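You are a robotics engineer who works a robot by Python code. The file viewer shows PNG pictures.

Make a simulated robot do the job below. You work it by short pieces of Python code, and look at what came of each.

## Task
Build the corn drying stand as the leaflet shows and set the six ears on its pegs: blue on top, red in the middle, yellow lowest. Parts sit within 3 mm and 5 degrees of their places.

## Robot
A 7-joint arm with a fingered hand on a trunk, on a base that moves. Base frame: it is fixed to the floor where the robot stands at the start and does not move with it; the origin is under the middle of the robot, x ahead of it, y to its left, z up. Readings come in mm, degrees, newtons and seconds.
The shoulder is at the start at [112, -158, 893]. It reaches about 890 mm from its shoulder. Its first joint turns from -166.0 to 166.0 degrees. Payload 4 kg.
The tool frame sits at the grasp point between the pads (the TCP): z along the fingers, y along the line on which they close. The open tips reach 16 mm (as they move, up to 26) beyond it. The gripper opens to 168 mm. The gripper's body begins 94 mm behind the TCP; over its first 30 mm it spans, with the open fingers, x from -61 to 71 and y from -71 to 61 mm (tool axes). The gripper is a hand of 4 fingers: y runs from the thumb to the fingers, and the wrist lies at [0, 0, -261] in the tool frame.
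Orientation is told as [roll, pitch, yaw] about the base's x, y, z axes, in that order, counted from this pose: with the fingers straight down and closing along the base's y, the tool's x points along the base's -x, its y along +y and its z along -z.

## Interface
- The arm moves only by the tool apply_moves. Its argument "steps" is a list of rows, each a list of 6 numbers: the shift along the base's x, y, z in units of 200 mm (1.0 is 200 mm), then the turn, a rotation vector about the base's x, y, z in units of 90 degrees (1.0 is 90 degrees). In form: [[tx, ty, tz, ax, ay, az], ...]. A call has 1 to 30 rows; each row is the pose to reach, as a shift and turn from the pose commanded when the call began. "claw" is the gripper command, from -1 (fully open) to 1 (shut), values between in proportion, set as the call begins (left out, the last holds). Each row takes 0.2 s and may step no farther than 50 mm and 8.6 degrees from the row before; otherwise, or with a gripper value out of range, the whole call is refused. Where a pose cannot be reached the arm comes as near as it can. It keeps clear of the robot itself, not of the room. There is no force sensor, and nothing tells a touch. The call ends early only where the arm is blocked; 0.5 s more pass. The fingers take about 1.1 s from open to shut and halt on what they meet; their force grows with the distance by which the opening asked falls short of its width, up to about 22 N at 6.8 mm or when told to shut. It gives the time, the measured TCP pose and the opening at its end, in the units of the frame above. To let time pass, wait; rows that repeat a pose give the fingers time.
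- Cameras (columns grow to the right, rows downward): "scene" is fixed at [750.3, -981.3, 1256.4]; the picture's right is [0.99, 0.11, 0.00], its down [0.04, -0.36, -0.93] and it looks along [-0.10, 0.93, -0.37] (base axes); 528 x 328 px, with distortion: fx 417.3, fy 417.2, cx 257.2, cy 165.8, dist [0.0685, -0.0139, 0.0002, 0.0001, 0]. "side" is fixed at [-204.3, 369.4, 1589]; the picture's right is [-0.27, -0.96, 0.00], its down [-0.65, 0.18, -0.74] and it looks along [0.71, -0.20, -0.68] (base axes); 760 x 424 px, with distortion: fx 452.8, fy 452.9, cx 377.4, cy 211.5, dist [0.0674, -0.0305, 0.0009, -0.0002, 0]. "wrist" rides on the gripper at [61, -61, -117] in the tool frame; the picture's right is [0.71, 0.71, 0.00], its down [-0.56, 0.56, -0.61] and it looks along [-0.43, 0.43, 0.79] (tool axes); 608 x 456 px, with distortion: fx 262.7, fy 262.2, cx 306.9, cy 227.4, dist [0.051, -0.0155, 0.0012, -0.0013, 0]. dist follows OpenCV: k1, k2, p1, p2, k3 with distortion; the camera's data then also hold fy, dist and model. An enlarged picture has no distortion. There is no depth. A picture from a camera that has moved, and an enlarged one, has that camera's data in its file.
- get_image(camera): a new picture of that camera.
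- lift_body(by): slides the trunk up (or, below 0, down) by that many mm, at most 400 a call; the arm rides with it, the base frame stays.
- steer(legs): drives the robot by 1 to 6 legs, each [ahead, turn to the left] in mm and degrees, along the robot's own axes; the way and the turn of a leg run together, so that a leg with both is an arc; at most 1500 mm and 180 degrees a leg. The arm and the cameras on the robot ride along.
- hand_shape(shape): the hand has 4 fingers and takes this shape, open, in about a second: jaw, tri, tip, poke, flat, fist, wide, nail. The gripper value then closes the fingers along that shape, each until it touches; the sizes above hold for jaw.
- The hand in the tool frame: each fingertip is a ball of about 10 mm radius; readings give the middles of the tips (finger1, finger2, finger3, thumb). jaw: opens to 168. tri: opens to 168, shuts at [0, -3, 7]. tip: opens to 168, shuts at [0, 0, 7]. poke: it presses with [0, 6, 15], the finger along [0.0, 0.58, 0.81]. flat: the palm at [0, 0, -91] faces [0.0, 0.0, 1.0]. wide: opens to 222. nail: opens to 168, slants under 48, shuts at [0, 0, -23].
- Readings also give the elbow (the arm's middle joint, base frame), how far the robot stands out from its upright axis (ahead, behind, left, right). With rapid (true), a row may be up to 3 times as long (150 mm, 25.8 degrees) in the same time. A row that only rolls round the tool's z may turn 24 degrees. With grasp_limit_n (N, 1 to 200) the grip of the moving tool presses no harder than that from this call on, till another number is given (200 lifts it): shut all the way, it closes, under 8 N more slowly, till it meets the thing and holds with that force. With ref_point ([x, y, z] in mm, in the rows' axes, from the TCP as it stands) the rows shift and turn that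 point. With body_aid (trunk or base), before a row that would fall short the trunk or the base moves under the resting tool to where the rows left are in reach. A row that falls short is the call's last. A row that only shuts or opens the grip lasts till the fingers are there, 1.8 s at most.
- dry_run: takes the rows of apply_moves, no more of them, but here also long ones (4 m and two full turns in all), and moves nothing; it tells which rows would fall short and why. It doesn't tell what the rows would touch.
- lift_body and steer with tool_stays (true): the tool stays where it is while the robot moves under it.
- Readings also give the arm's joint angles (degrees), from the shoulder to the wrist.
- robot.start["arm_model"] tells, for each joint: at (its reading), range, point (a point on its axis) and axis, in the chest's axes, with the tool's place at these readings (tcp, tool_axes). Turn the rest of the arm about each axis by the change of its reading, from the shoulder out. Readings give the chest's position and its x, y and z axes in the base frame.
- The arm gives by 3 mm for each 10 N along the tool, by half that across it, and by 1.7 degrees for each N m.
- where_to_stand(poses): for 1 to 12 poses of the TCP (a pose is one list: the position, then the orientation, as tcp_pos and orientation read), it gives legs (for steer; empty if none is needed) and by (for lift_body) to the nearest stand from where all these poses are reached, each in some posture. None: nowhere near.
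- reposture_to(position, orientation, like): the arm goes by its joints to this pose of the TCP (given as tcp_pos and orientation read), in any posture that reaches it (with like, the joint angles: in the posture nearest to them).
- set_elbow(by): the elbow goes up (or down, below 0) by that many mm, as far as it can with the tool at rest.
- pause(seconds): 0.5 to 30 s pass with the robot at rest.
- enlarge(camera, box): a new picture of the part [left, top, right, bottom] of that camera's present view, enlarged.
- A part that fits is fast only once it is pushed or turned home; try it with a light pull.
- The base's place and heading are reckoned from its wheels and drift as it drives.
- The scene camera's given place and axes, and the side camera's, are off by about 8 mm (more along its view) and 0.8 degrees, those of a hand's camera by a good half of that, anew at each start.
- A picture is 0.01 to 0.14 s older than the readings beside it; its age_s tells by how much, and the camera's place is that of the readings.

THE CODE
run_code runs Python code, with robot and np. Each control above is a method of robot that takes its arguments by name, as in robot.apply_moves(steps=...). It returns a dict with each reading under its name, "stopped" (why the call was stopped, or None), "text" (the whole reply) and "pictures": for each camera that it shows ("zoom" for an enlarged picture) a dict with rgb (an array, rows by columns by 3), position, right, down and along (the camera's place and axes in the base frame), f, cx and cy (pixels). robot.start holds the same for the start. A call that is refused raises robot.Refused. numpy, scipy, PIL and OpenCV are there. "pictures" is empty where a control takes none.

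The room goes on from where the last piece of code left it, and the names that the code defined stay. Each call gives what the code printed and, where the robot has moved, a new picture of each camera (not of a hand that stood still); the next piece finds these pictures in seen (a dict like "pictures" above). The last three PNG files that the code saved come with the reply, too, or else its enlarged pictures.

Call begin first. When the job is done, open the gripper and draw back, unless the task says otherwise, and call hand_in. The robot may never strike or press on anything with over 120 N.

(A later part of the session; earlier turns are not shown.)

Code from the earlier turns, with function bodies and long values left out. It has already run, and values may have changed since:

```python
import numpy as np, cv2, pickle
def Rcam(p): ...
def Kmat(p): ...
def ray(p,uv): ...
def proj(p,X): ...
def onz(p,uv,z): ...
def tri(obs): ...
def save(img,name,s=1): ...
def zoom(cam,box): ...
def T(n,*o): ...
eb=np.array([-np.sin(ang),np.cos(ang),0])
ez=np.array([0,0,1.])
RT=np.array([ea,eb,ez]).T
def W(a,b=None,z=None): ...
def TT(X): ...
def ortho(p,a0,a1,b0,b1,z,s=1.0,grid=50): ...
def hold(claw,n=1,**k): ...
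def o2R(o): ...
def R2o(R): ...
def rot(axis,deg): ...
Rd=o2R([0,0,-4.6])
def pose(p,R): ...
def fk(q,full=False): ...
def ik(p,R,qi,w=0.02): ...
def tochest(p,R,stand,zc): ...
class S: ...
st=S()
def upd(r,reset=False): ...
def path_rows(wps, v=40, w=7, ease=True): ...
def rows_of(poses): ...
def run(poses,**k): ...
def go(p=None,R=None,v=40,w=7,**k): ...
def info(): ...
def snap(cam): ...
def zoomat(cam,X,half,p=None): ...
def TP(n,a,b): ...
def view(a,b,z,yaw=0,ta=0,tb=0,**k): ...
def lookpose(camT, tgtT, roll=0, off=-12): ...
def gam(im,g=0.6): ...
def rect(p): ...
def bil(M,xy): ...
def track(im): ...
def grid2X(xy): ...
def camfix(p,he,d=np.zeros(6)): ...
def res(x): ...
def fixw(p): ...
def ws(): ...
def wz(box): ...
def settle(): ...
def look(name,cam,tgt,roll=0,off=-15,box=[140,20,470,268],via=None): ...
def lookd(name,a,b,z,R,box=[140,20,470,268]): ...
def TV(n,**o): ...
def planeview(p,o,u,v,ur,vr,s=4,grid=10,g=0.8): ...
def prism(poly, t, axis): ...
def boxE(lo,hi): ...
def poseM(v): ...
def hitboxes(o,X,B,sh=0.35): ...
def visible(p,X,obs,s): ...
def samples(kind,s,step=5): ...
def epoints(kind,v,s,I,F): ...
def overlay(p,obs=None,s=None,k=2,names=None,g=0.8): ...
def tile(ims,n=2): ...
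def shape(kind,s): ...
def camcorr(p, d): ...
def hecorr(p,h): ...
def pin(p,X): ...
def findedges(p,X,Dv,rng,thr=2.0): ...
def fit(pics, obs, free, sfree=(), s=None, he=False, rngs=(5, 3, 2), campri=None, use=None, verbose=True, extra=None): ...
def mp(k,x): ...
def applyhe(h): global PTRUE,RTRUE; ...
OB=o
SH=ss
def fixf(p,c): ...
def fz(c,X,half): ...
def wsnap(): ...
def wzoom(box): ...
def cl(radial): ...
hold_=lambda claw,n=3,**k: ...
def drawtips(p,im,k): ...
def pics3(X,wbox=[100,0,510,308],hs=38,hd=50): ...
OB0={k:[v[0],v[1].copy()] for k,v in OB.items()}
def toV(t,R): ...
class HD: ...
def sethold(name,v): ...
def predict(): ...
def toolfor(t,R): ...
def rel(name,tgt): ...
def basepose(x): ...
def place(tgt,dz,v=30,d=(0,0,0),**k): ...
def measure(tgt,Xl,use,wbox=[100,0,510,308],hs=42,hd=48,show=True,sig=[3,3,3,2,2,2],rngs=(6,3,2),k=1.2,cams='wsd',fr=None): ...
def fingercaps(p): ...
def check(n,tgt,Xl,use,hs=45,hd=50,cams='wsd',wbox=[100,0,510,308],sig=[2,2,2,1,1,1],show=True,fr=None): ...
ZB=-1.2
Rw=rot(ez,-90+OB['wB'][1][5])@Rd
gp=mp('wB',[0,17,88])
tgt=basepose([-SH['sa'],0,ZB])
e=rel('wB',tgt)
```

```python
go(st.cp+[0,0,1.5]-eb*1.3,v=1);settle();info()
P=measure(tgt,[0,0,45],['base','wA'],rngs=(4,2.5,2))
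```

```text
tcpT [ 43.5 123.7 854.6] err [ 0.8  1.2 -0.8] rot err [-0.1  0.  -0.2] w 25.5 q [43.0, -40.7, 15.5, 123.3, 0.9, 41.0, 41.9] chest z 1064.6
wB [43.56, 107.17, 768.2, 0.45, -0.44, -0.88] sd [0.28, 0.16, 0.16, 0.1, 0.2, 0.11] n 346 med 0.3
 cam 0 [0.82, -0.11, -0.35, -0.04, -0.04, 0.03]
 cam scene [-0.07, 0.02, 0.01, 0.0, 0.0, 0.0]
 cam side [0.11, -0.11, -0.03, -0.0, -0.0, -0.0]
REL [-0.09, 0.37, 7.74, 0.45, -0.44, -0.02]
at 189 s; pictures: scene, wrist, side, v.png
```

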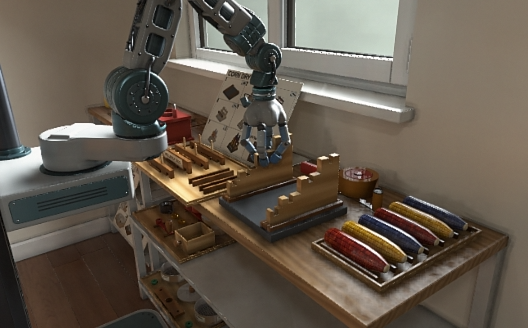

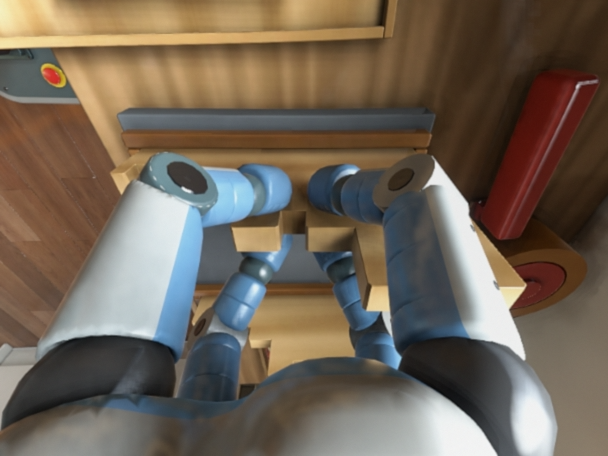

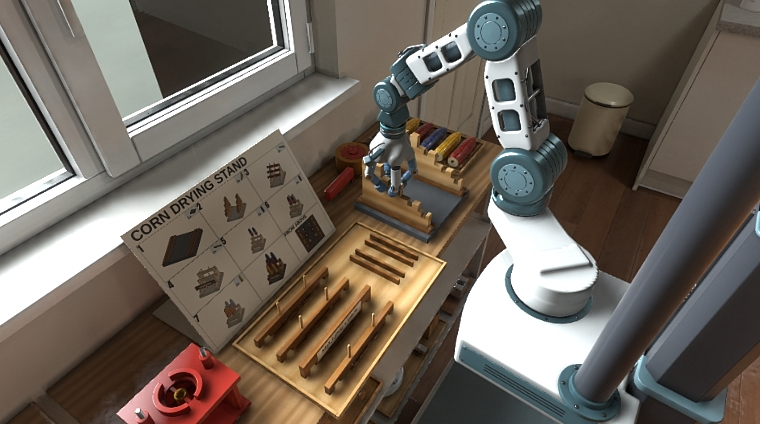

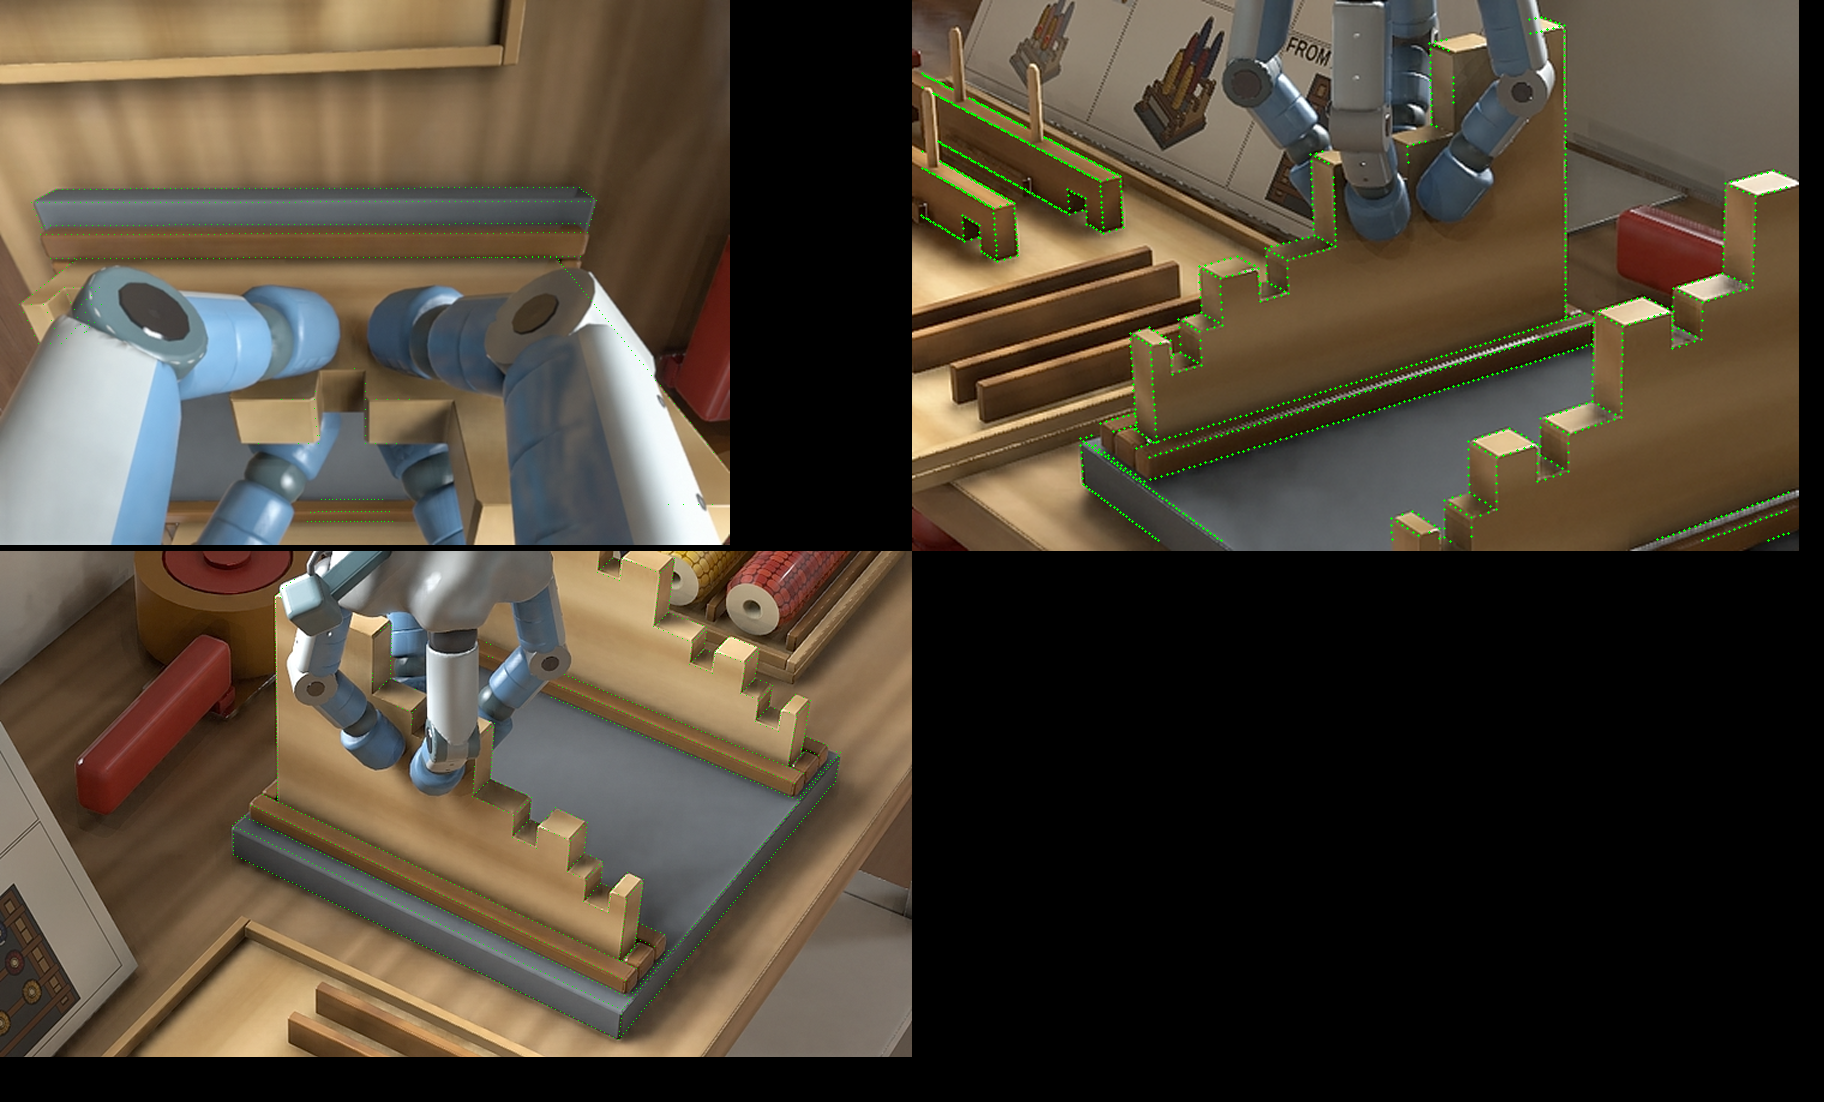

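```python
place(tgt,3.5,v=1.5)
P=measure(tgt,[0,0,45],['base','wA'],rngs=(4,2.5,2),show=False)
e=rel('wB',tgt);assert e[2]<5 and np.abs(e[3:]).max()<0.8
place(tgt,-1.5,v=1.5);info()
P=measure(tgt,[0,0,45],['base','wA'],rngs=(4,2.5,2),show=False)
e=rel('wB',tgt);assert e[2]<0.7
hold_(cl(40),n=4);settle()
go(st.cp+[0,0,115],v=15);settle()
P=check('wB',tgt,[0,0,60],['base','wA'],hs=50,hd=55)
```

```text
wB [43.91, 106.55, 764.59, -0.05, -0.06, -0.85] sd [0.31, 0.16, 0.16, 0.1, 0.23, 0.11] n 334 med 0.32
 cam 0 [0.16, -0.63, 0.16, -0.02, -0.0, -0.04]
 cam scene [-0.06, 0.07, 0.02, 0.0, -0.0, 0.0]
 cam side [0.08, -0.08, -0.02, -0.0, -0.0, -0.0]
REL [0.27, -0.25, 4.14, -0.05, -0.06, 0.01]
tcpT [ 43.9 123.8 846.1] err [0.7 0.8 0.6] rot err [-0.  -0.3 -0.1] w 25.8 q [42.9, -40.3, 17.0, 123.1, 0.6, 39.9, 41.8] chest z 1064.6
wB [43.96, 106.64, 760.47, -0.12, -0.29, -0.98] sd [0.38, 0.16, 0.16, 0.1, 0.27, 0.13] n 324 med 0.36
 cam 0 [0.42, 0.27, 0.08, -0.01, -0.04, 0.06]
 cam scene [-0.07, 0.04, 0.03, 0.0, 0.0, 0.0]
 cam side [0.09, -0.09, -0.04, -0.0, -0.0, -0.0]
REL [0.32, -0.15, 0.01, -0.11, -0.29, -0.12]
wB [43.91, 106.74, 760.5, -0.07, 0.12, -1.0] sd [0.31, 0.16, 0.13, 0.09, 0.2, 0.11] n 525 med 0.32
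 cam 0 [-0.1, -0.16, -0.39, 0.01, 0.03, 0.02]
 cam scene [-0.05, 0.01, -0.0, 0.0, 0.0, 0.0]
 cam side [0.09, -0.1, -0.07, -0.0, 0.0, -0.01]
REL [0.27, -0.05, 0.04, -0.07, 0.12, -0.14]
at 198 s; pictures: scene, wrist, side, v.png
```

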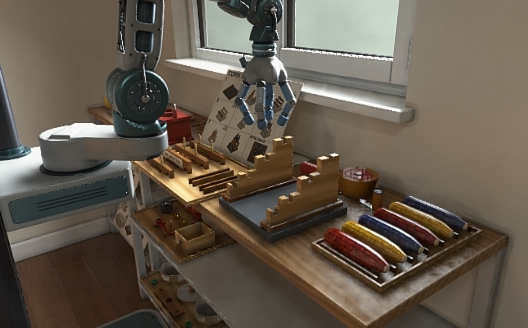

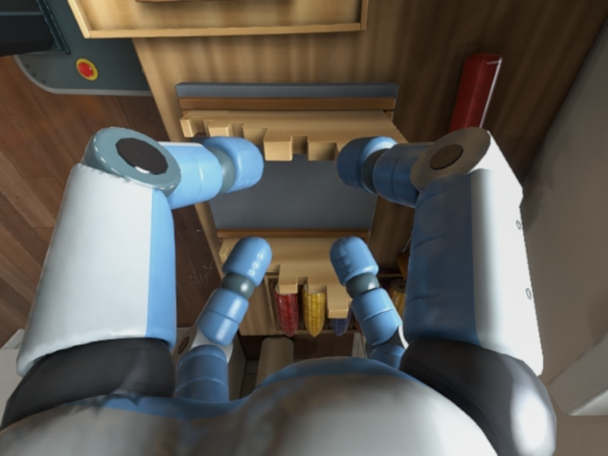

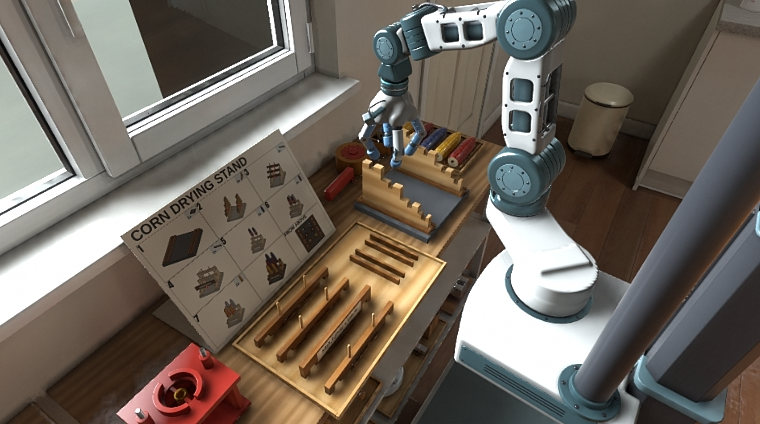

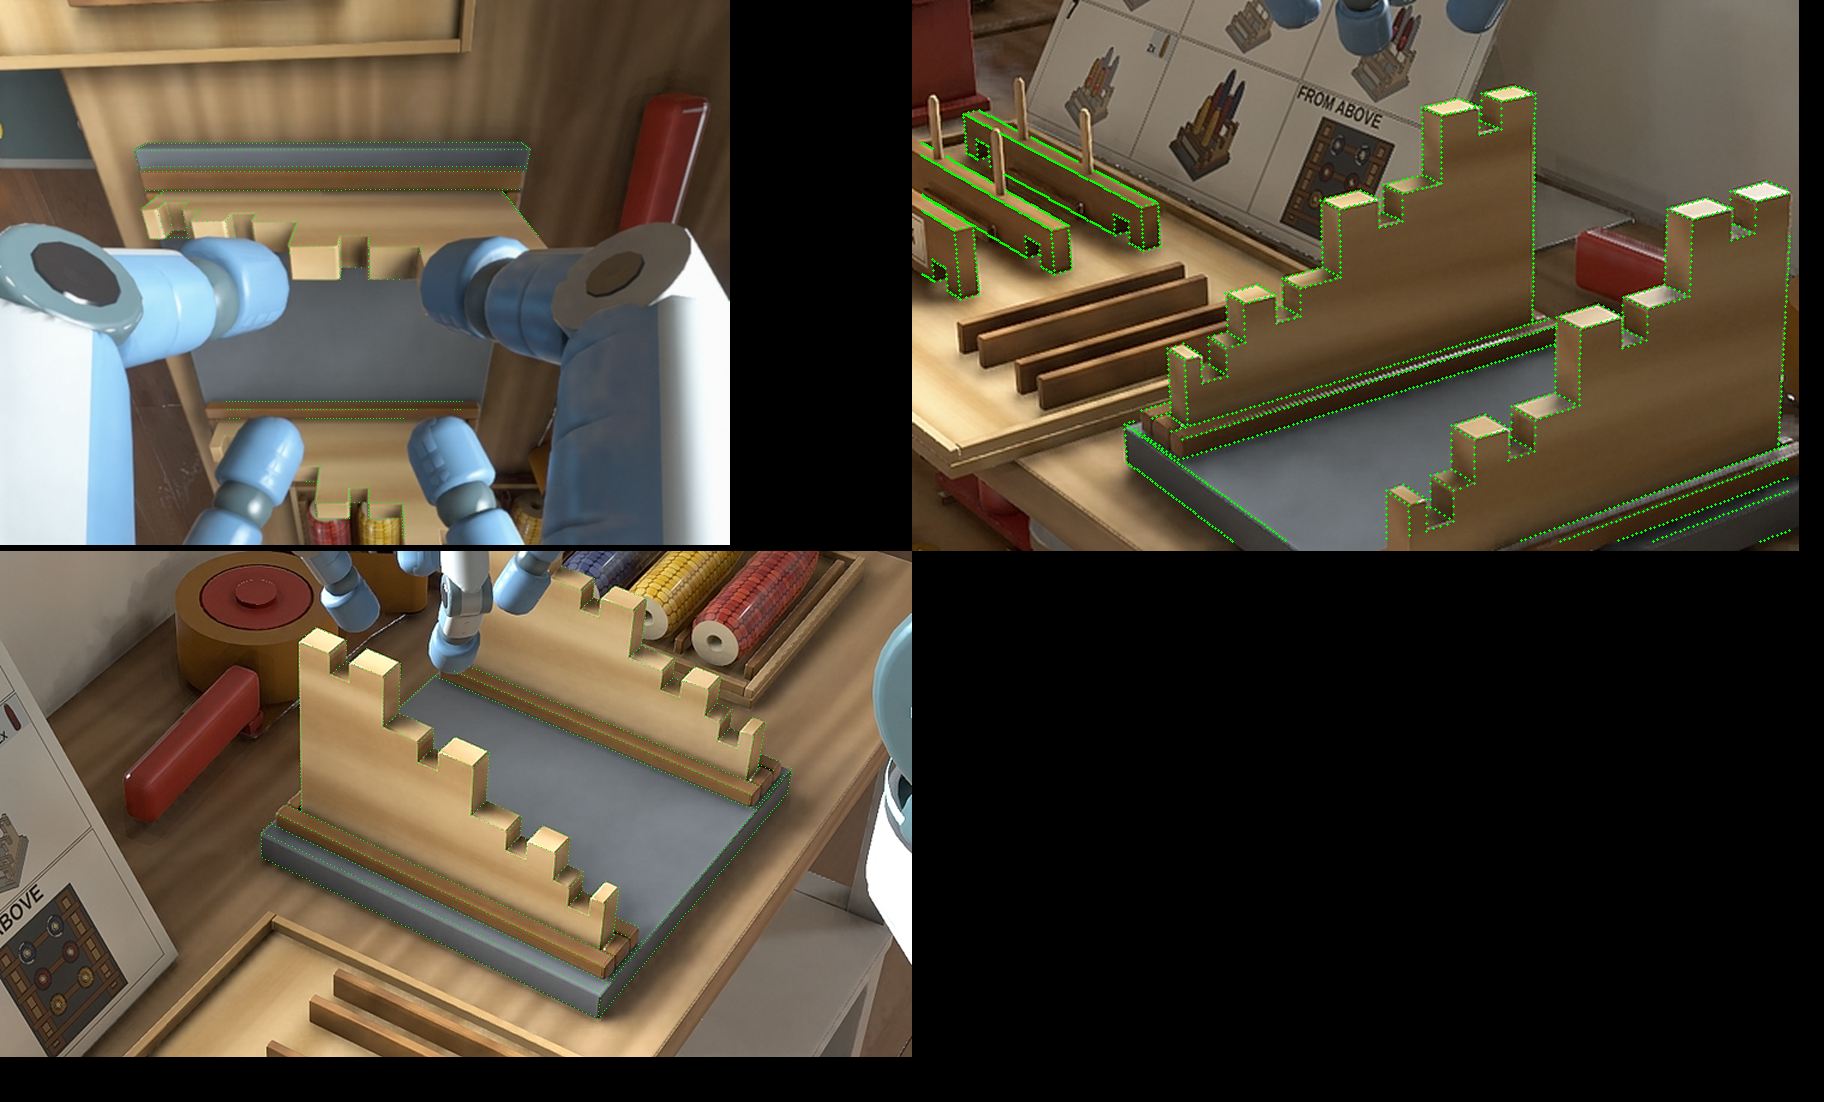

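```python
for k in('wA','wB'):
    v=OB[k][1];t,R=poseM(v);c=t+R@[0,20,60];v[3:5]=0;t2,R2=poseM(v);v[:3]+=(c-(t2+R2@[0,20,60]))@RT;print(k,v.round(2).tolist())
def railtgt(i):
    y=SH['n%d'%i]-SH['wL']/2;z=SH['h%d'%i]-14-14
    A=mp('wA',[0,y,z]);B=mp('wB',[0,y,z]);x=(A-B);x[2]=0;x/=np.linalg.norm(x)
    return (A+B)/2,np.array([x,np.cross(ez,x),ez]).T
for i in range(4): print(i,toV(*railtgt(i)).round(2).tolist())
Rr=rot(ez,OB['r0'][1][5])@Rd
gp=mp('r0',[0,0,28])
go(W(-100,40,965),Rd,claw=cl(31))
go(gp+[0,0,100],Rr);go(gp+[0,0,25],v=15);settle();info();print(st.r['fingertips'])
a=wz([150,60,450,285]);b=fz('side',gp,30);c=fz('scene',gp,28)
save(tile([drawtips(a,overlay(a,k=1.2),1.2),overlay(b,k=1.2),overlay(c,k=1.5)]),'v.png')
```

```text
wA [224.25, 104.15, 760.4, 0.0, 0.0, -0.95]
wB [44.04, 106.81, 760.47, 0.0, 0.0, -1.0]
0 [132.67, 18.25, 777.0, 0.0, 0.0, -0.85]
1 [133.38, 60.36, 796.99, 0.0, 0.0, -0.85]
2 [134.4, 120.38, 832.05, 0.0, 0.0, -0.85]
3 [135.42, 180.45, 867.16, 0.0, 0.0, -0.85]
tcpT [-328.3  -43.6  799.2] err [-0.3  0.1 -0.6] rot err [ 0.1 -0.1  0.1] w 42.0 q [12.6, -81.8, 20.8, 131.6, 0.1, 27.6, 21.8] chest z 1065.3
[[30.2, 0.2, 6.5], [0.3, 29.8, 7.3], [-30.5, 0.6, 6.7], [0.3, -31.2, 6.7]]
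at 206 s; pictures: scene, wrist, side, v.png
```

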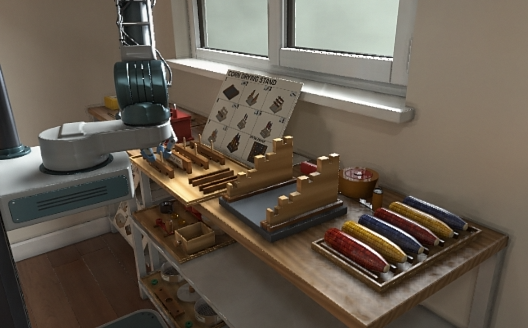

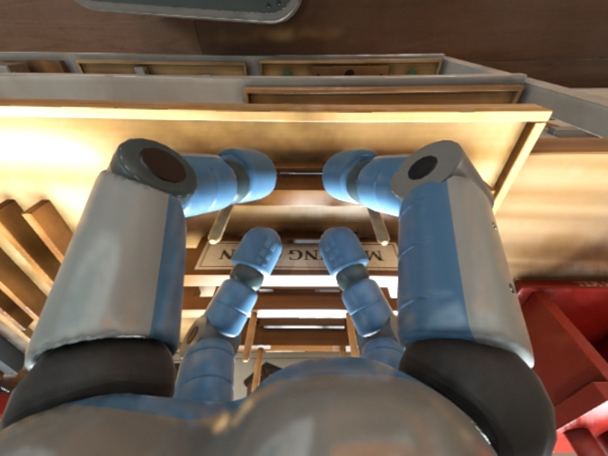

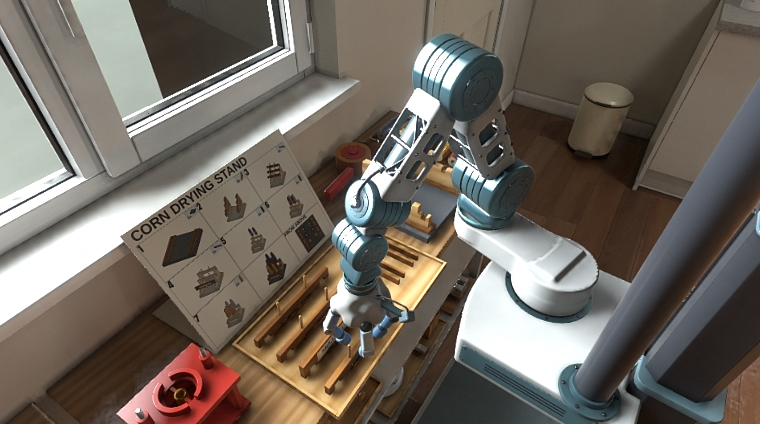

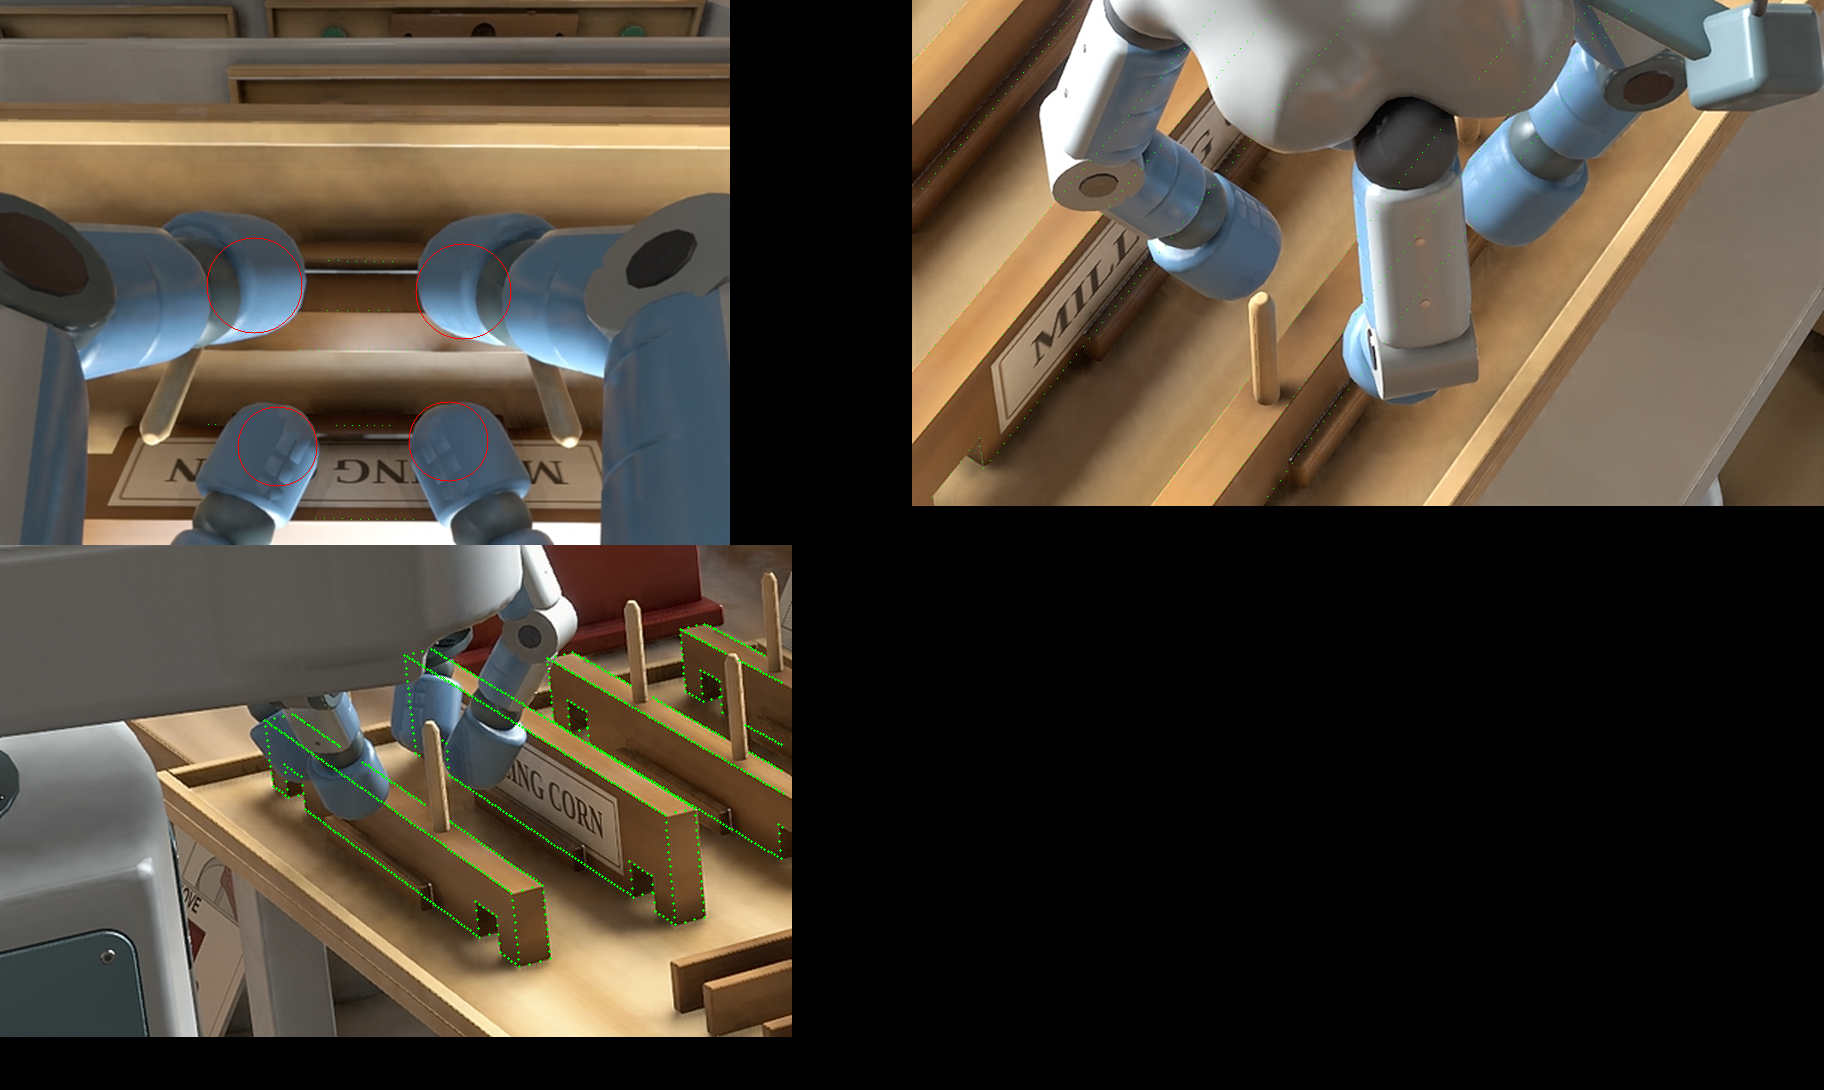

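```python
gp=mp('r0',[0,0,27])
go(gp,v=6);settle();info()
hold_(1,n=6,grasp_limit_n=15);settle();info();print(st.r['fingertips'])
sethold('r0',OB['r0'][1])
go(gp+[0,0,20],v=4);settle();print(st.r['fingertips'],st.r['gripper_width'])
P=measure(railtgt(1),[0,0,15],['sg','r2'],hs=34,hd=60)
```

```text
tcpT [-328.1  -43.1  773.5] err [-0.1  0.5 -0.3] rot err [ 0.1 -0.1  0.1] w 42.0 q [12.2, -81.2, 26.3, 131.2, 0.1, 22.6, 21.7] chest z 1065.3
tcpT [-329.2  -42.2  774.1] err [-1.1  1.5  0.3] rot err [-0.1 -0.1  0. ] w 22.9 q [12.2, -81.1, 26.2, 131.1, 0.0, 22.8, 21.7] chest z 1065.3
[[23.4, 0.1, 6.3], [-0.3, 21.1, 8.2], [-20.4, 0.7, 7.2], [0.2, -23.3, 6.8]]
[[23.4, 0.1, 6.3], [-0.3, 21.1, 8.2], [-20.4, 0.7, 7.2], [0.2, -23.3, 6.8]] 22.7
r0 [-327.28, -44.06, 763.83, -2.27, -0.04, 1.18] sd [0.34, 0.3, 0.43, 0.71, 0.23, 0.12] n 98 med 0.27
 cam 0 [-0.06, 0.07, 0.05, -0.0, 0.01, 0.0]
 cam scene [-0.08, 0.08, 0.22, 0.02, 0.01, 0.0]
 cam side [-0.08, 0.35, -0.02, 0.02, 0.01, 0.01]
REL [-459.07, -111.22, -33.16, -2.27, -0.05, 2.03]
at 213 s; pictures: scene, wrist, side, v.png
```

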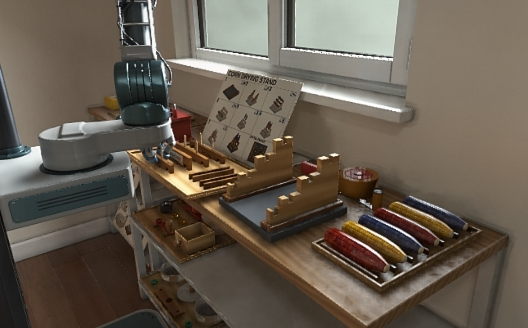

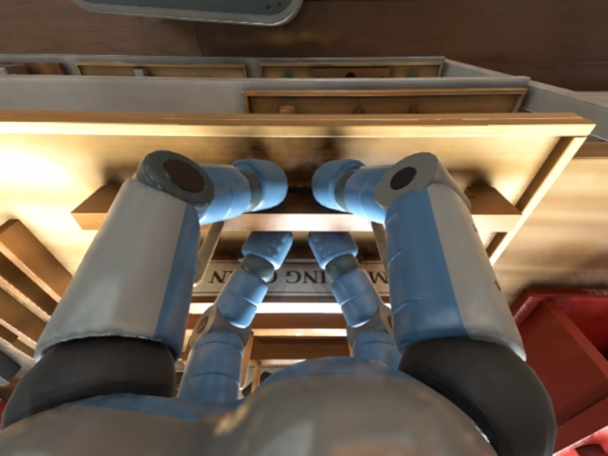

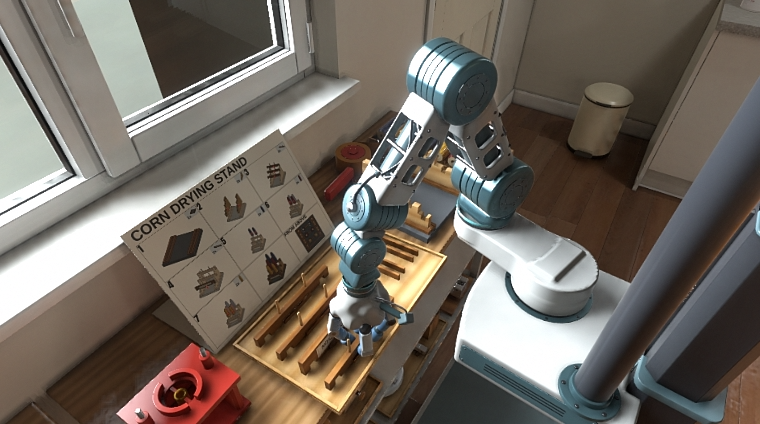

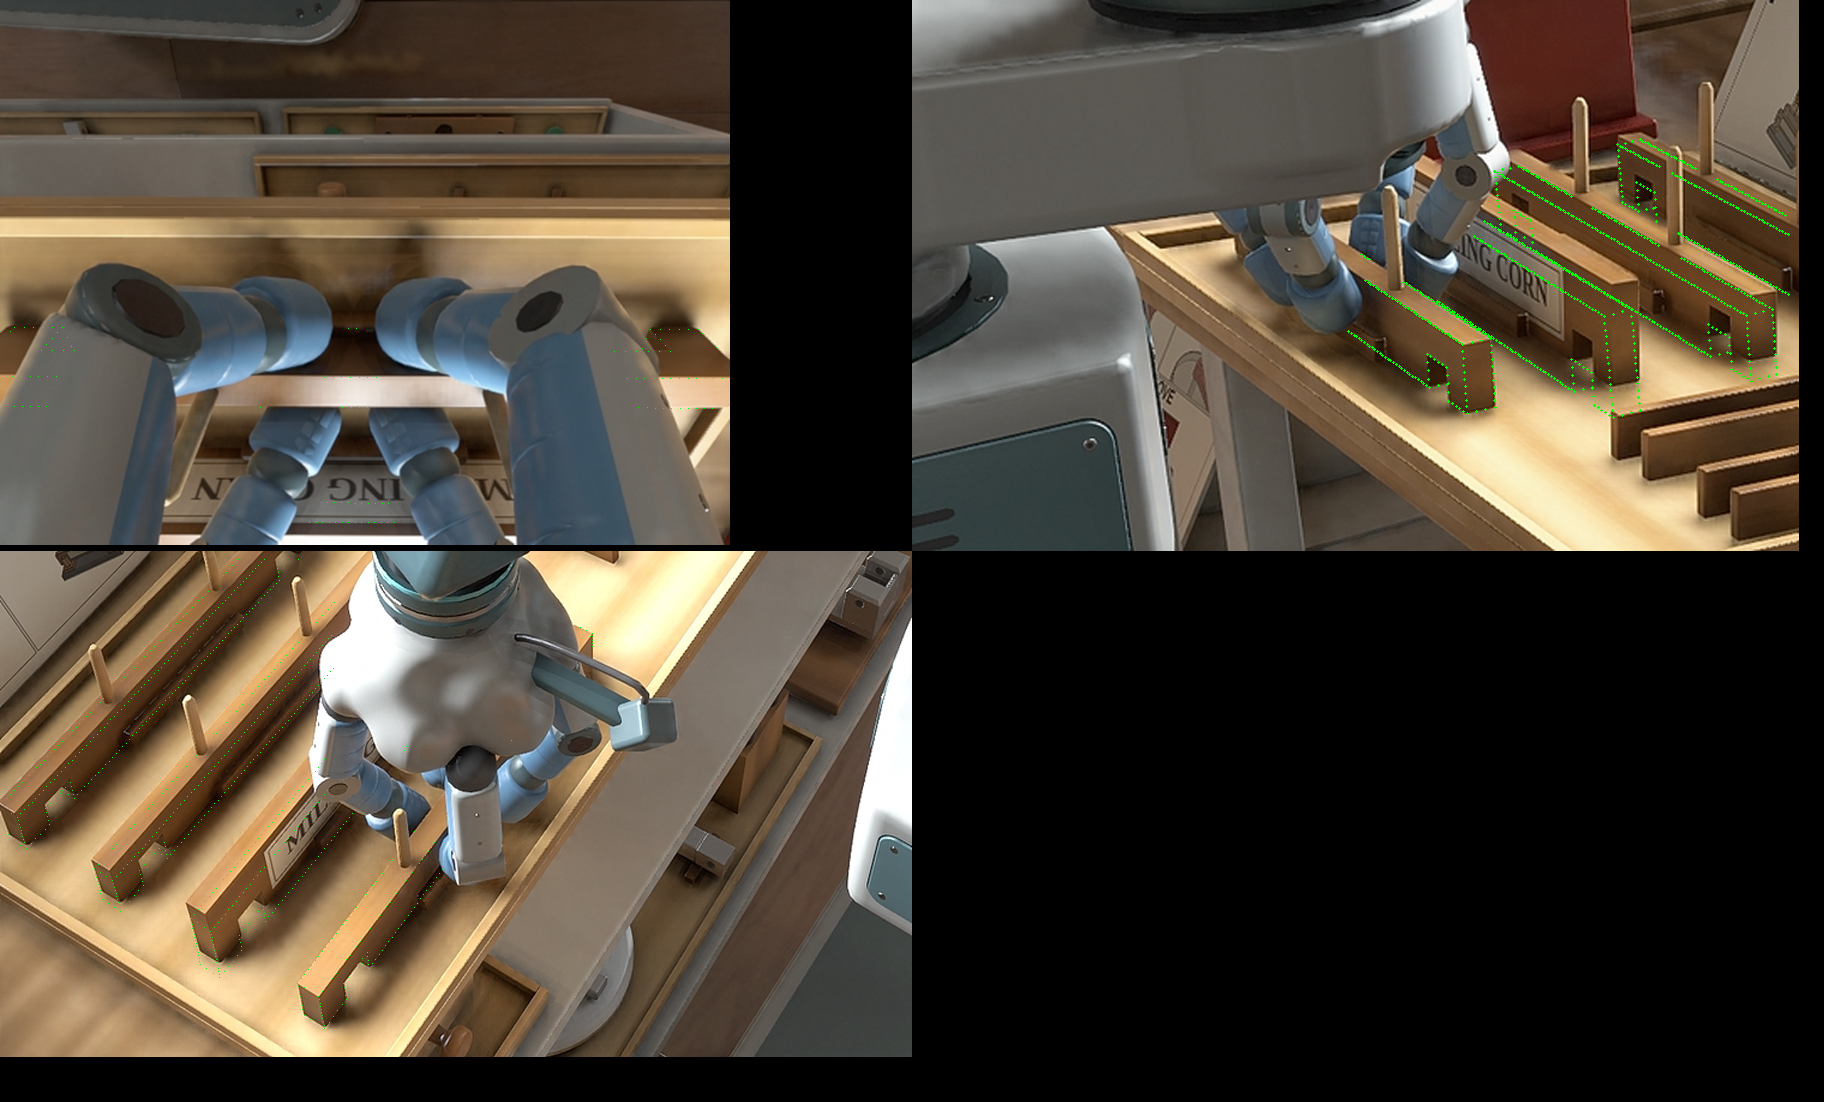

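```python
go(gp,v=2);settle();info()
hold_(cl(31),n=4);settle();print(st.r['fingertips'])
for k in ('r0','sg','r2','r3'): OB[k]=[OB0[k][0],OB0[k][1].copy()]
b=fz('side',mp('sg',[0,0,20]),75);c=fz('scene',mp('sg',[0,0,20]),34);c2=fz('scene',gp,14);b2=fz('side',gp,16)
for p in(b,c): p['hand']=(st.p.copy(),st.R.copy(),st.r['fingertips'])
P,o,_,_,C=fit([b,c],OB,{k:[3,3,1,.5,.5,1] for k in('r0','sg','r2','r3')},use=['r0','sg','r2','r3'])
save(tile([overlay(P[0],o,k=1.2),overlay(P[1],o,k=1.6),cv2.resize(b2['rgb'],None,fx=1.2,fy=1.2),cv2.resize(gam(c2['rgb']),None,fx=1.6,fy=1.6)]),'v.png')
```

```text
tcpT [-328.6  -43.1  774.8] err [-0.6  0.6  1. ] rot err [ 0.4 -0.1 -0.2] w 21.7 q [11.9, -81.2, 25.7, 131.7, 0.4, 22.5, 22.0] chest z 1065.3
[[31.2, 0.1, 6.0], [-0.5, 31.6, 7.7], [-31.4, 0.3, 7.4], [-0.7, -30.9, 7.1]]
r0 [-327.68, -43.83, 746.84, -0.08, 0.04, 0.89] sd [0.57, 0.43, 0.52, 0.44, 0.27, 0.13] n 86 med 0.19
sg [-328.63, 16.23, 746.79, -0.07, 0.03, 0.92] sd [0.7, 0.44, 0.53, 0.37, 0.34, 0.21] n 91 med 0.19
r2 [-329.52, 76.27, 746.89, -0.13, 0.05, 0.91] sd [0.52, 0.45, 0.42, 0.41, 0.15, 0.15] n 127 med 0.16
r3 [-330.35, 136.36, 746.91, -0.09, 0.03, 0.87] sd [0.48, 0.45, 0.41, 0.41, 0.12, 0.1] n 168 med 0.2
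 cam side [0.01, -0.0, -0.01, 0.0, 0.0, -0.0]
 cam scene [-0.02, 0.01, 0.02, 0.0, -0.0, 0.0]
at 219 s; pictures: scene, wrist, side, v.png
```

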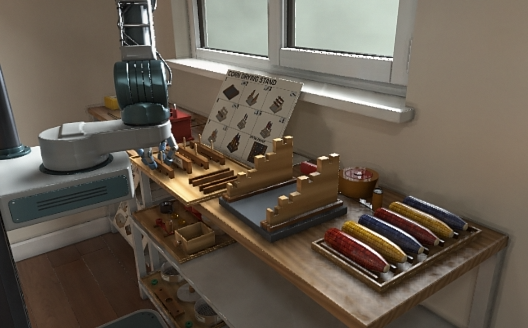

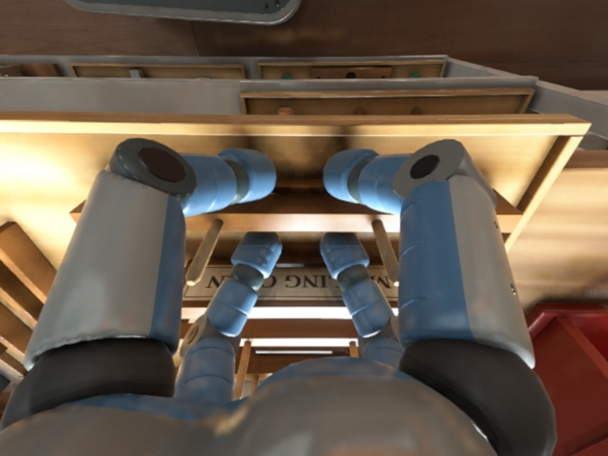

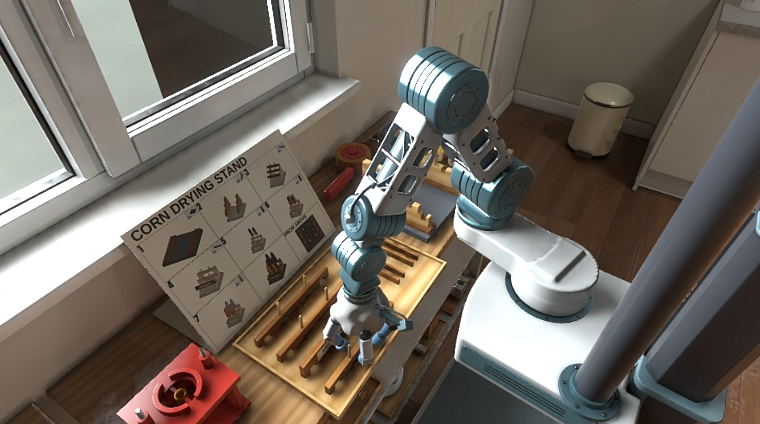

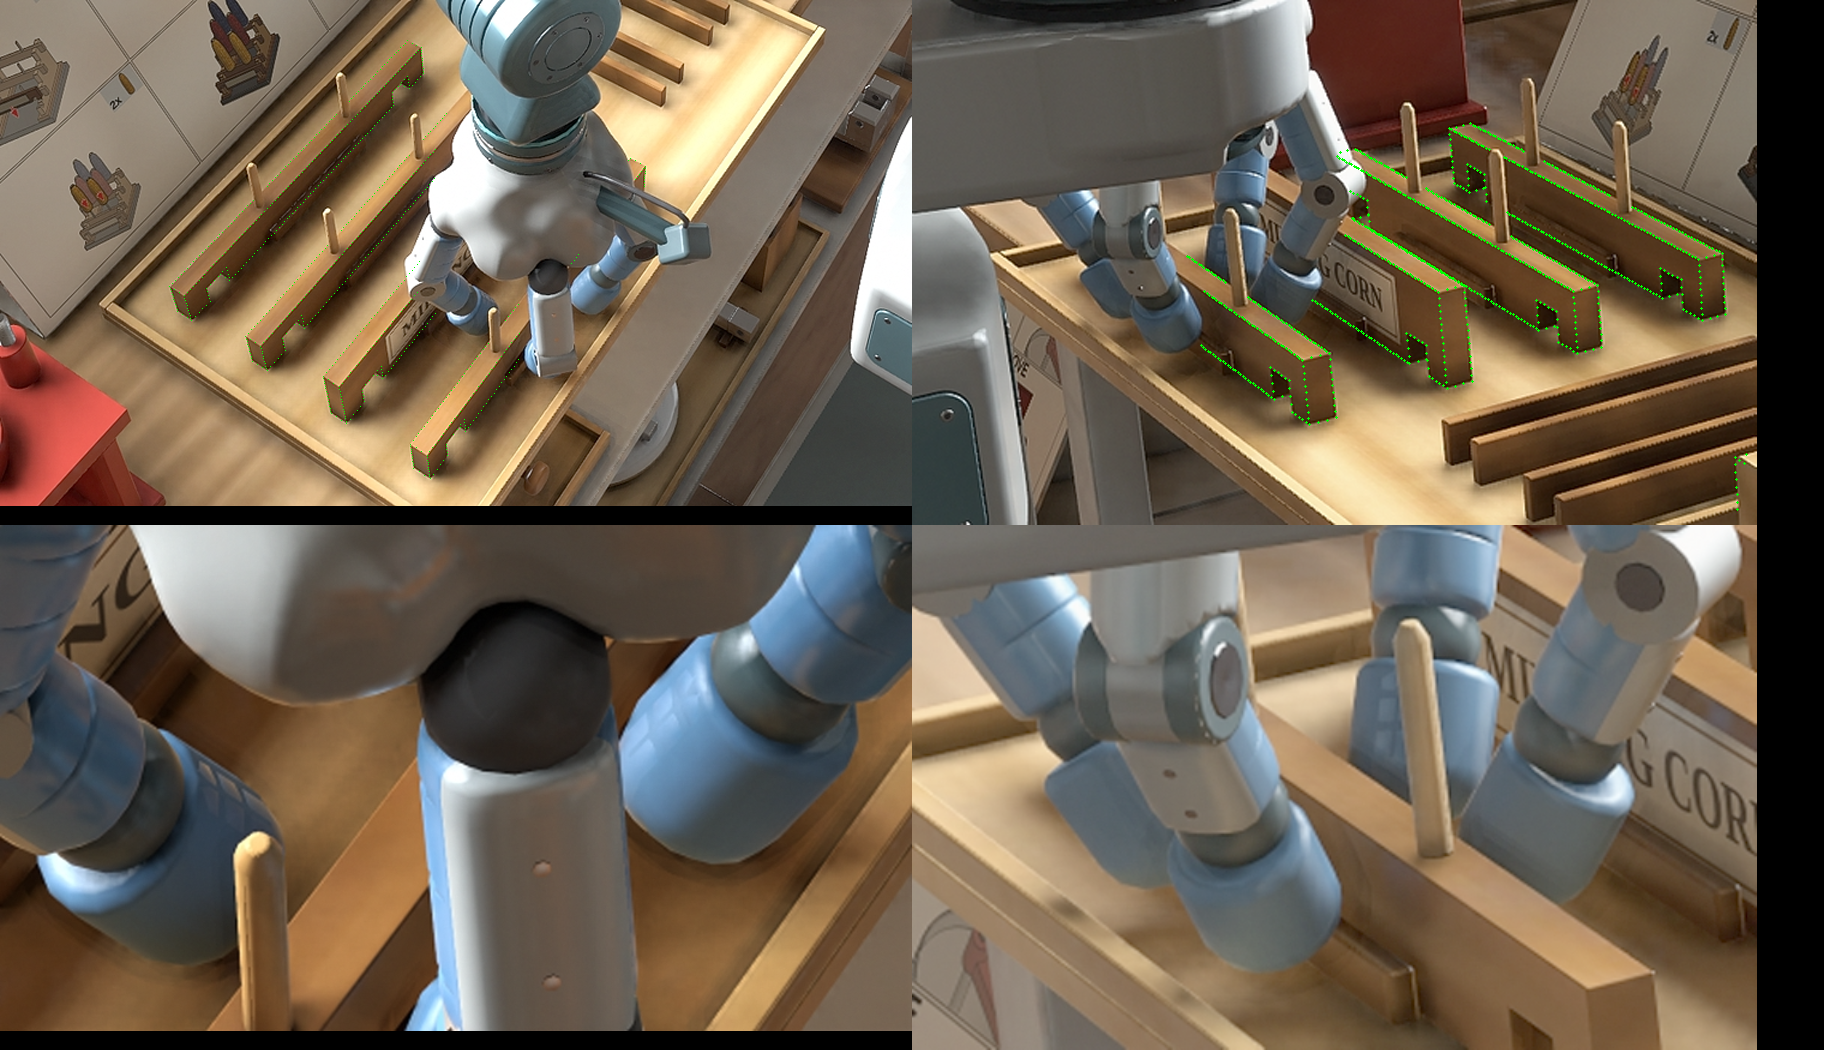

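```python
for k in('r0','sg','r2','r3'): OB[k][1][:3]=o[k][1][:3];OB[k][1][5]=0.88
gp=mp('r0',[0,0,30.5]);Rr=rot(ez,0.88)@Rd
go(gp,Rr,v=3);settle();info()
hold_(1,n=8,grasp_limit_n=12);settle();info();print(st.r['fingertips'])
c2=fz('scene',gp,14);a=wz([220,130,380,250])
save(tile([cv2.resize(gam(c2['rgb']),None,fx=1.6,fy=1.6),drawtips(a,overlay(a,k=1.3),1.3)]),'v.png')
```

```text
tcpT [-327.3  -43.6  777.1] err [ 0.4  0.3 -0.2] rot err [-0.1 -0.1 -0.1] w 42.3 q [12.0, -80.8, 25.3, 131.5, -0.1, 23.3, 21.7] chest z 1065.3
tcpT [-327.2  -43.5  777. ] err [ 0.5  0.3 -0.3] rot err [-0.1 -0.1 -0.1] w 21.1 q [12.0, -80.8, 25.4, 131.5, -0.1, 23.3, 21.7] chest z 1065.3
[[19.4, 0.3, 6.0], [-0.1, 16.4, 6.5], [-17.1, 0.3, 6.3], [0.3, -18.4, 6.3]]
at 223 s; pictures: scene, wrist, side, v.png
```

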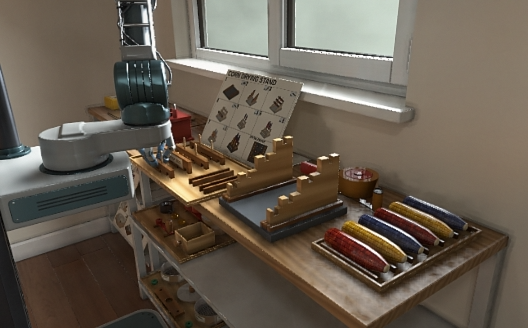

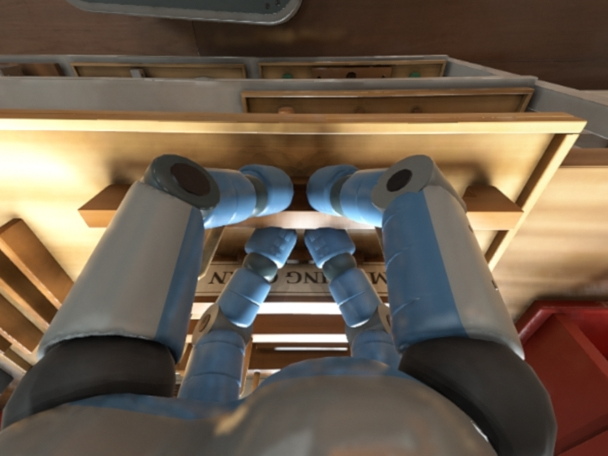

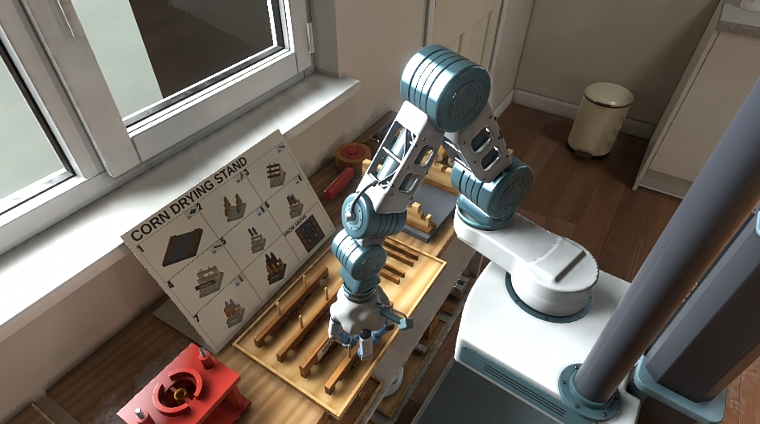

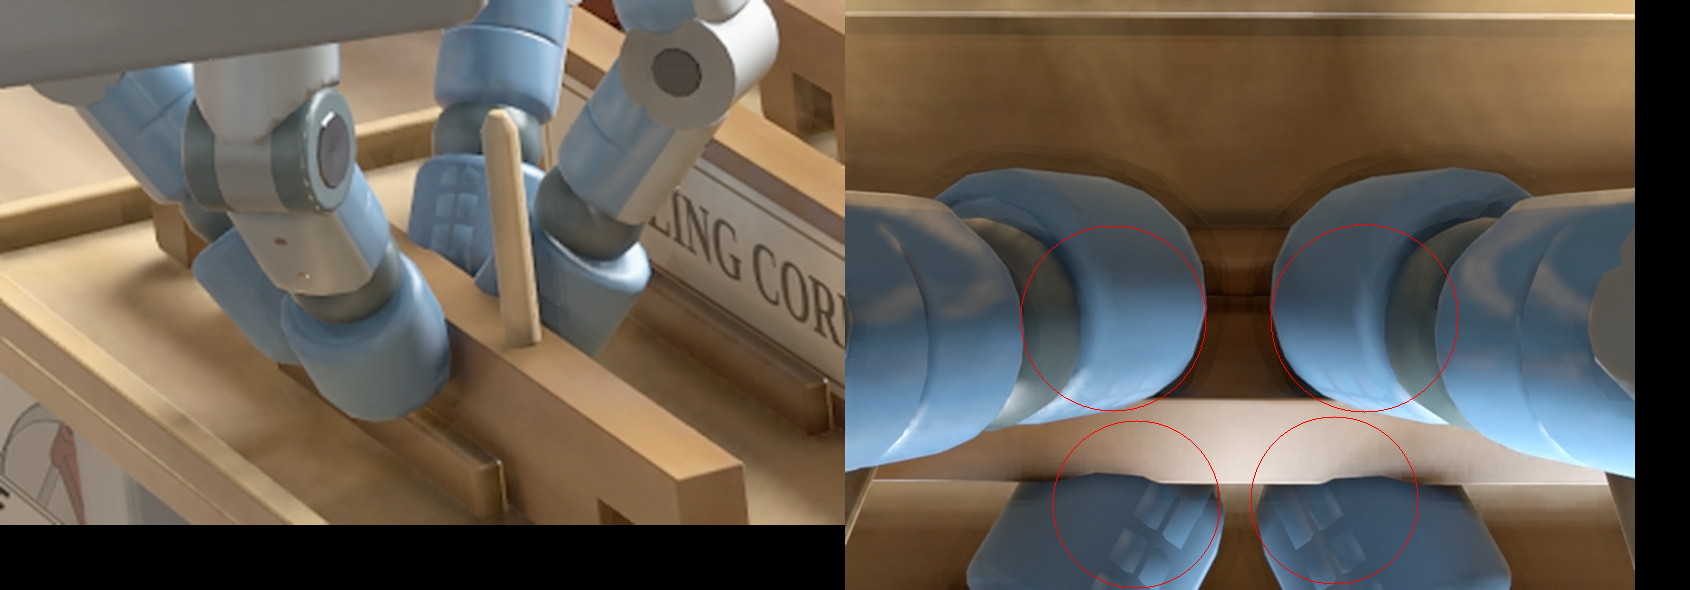

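```python
sethold('r0',OB['r0'][1])
go(gp+[0,0,5],v=2);settle();print(st.r['fingertips'])
P=measure(railtgt(1),[0,0,15],['sg','r2'],hs=34,hd=60,wbox=[50,60,560,400],fr={'sg':[1,1,3,1,1,.3]})
```

```text
[[19.4, 0.3, 6.0], [-0.1, 16.4, 6.5], [-17.1, 0.3, 6.3], [0.3, -18.4, 6.3]]
r0 [-328.25, -43.23, 752.19, -0.7, 0.8, 1.1] sd [0.28, 0.24, 0.31, 0.56, 0.17, 0.1] n 114 med 0.22
sg [-328.57, 16.21, 746.73, -0.13, 0.02, 0.87] sd [0.48, 0.27, 0.41, 0.44, 0.29, 0.16] n 104 med 0.21
 cam 0 [-0.2, -0.1, -0.17, -0.01, -0.0, 0.03]
 cam scene [-0.04, 0.01, 0.03, 0.0, 0.0, 0.0]
 cam side [0.01, 0.04, -0.0, 0.0, 0.0, 0.0]
REL [-460.06, -110.4, -44.8, -0.71, 0.79, 1.94]
at 225 s; pictures: scene, wrist, side, v.png
```

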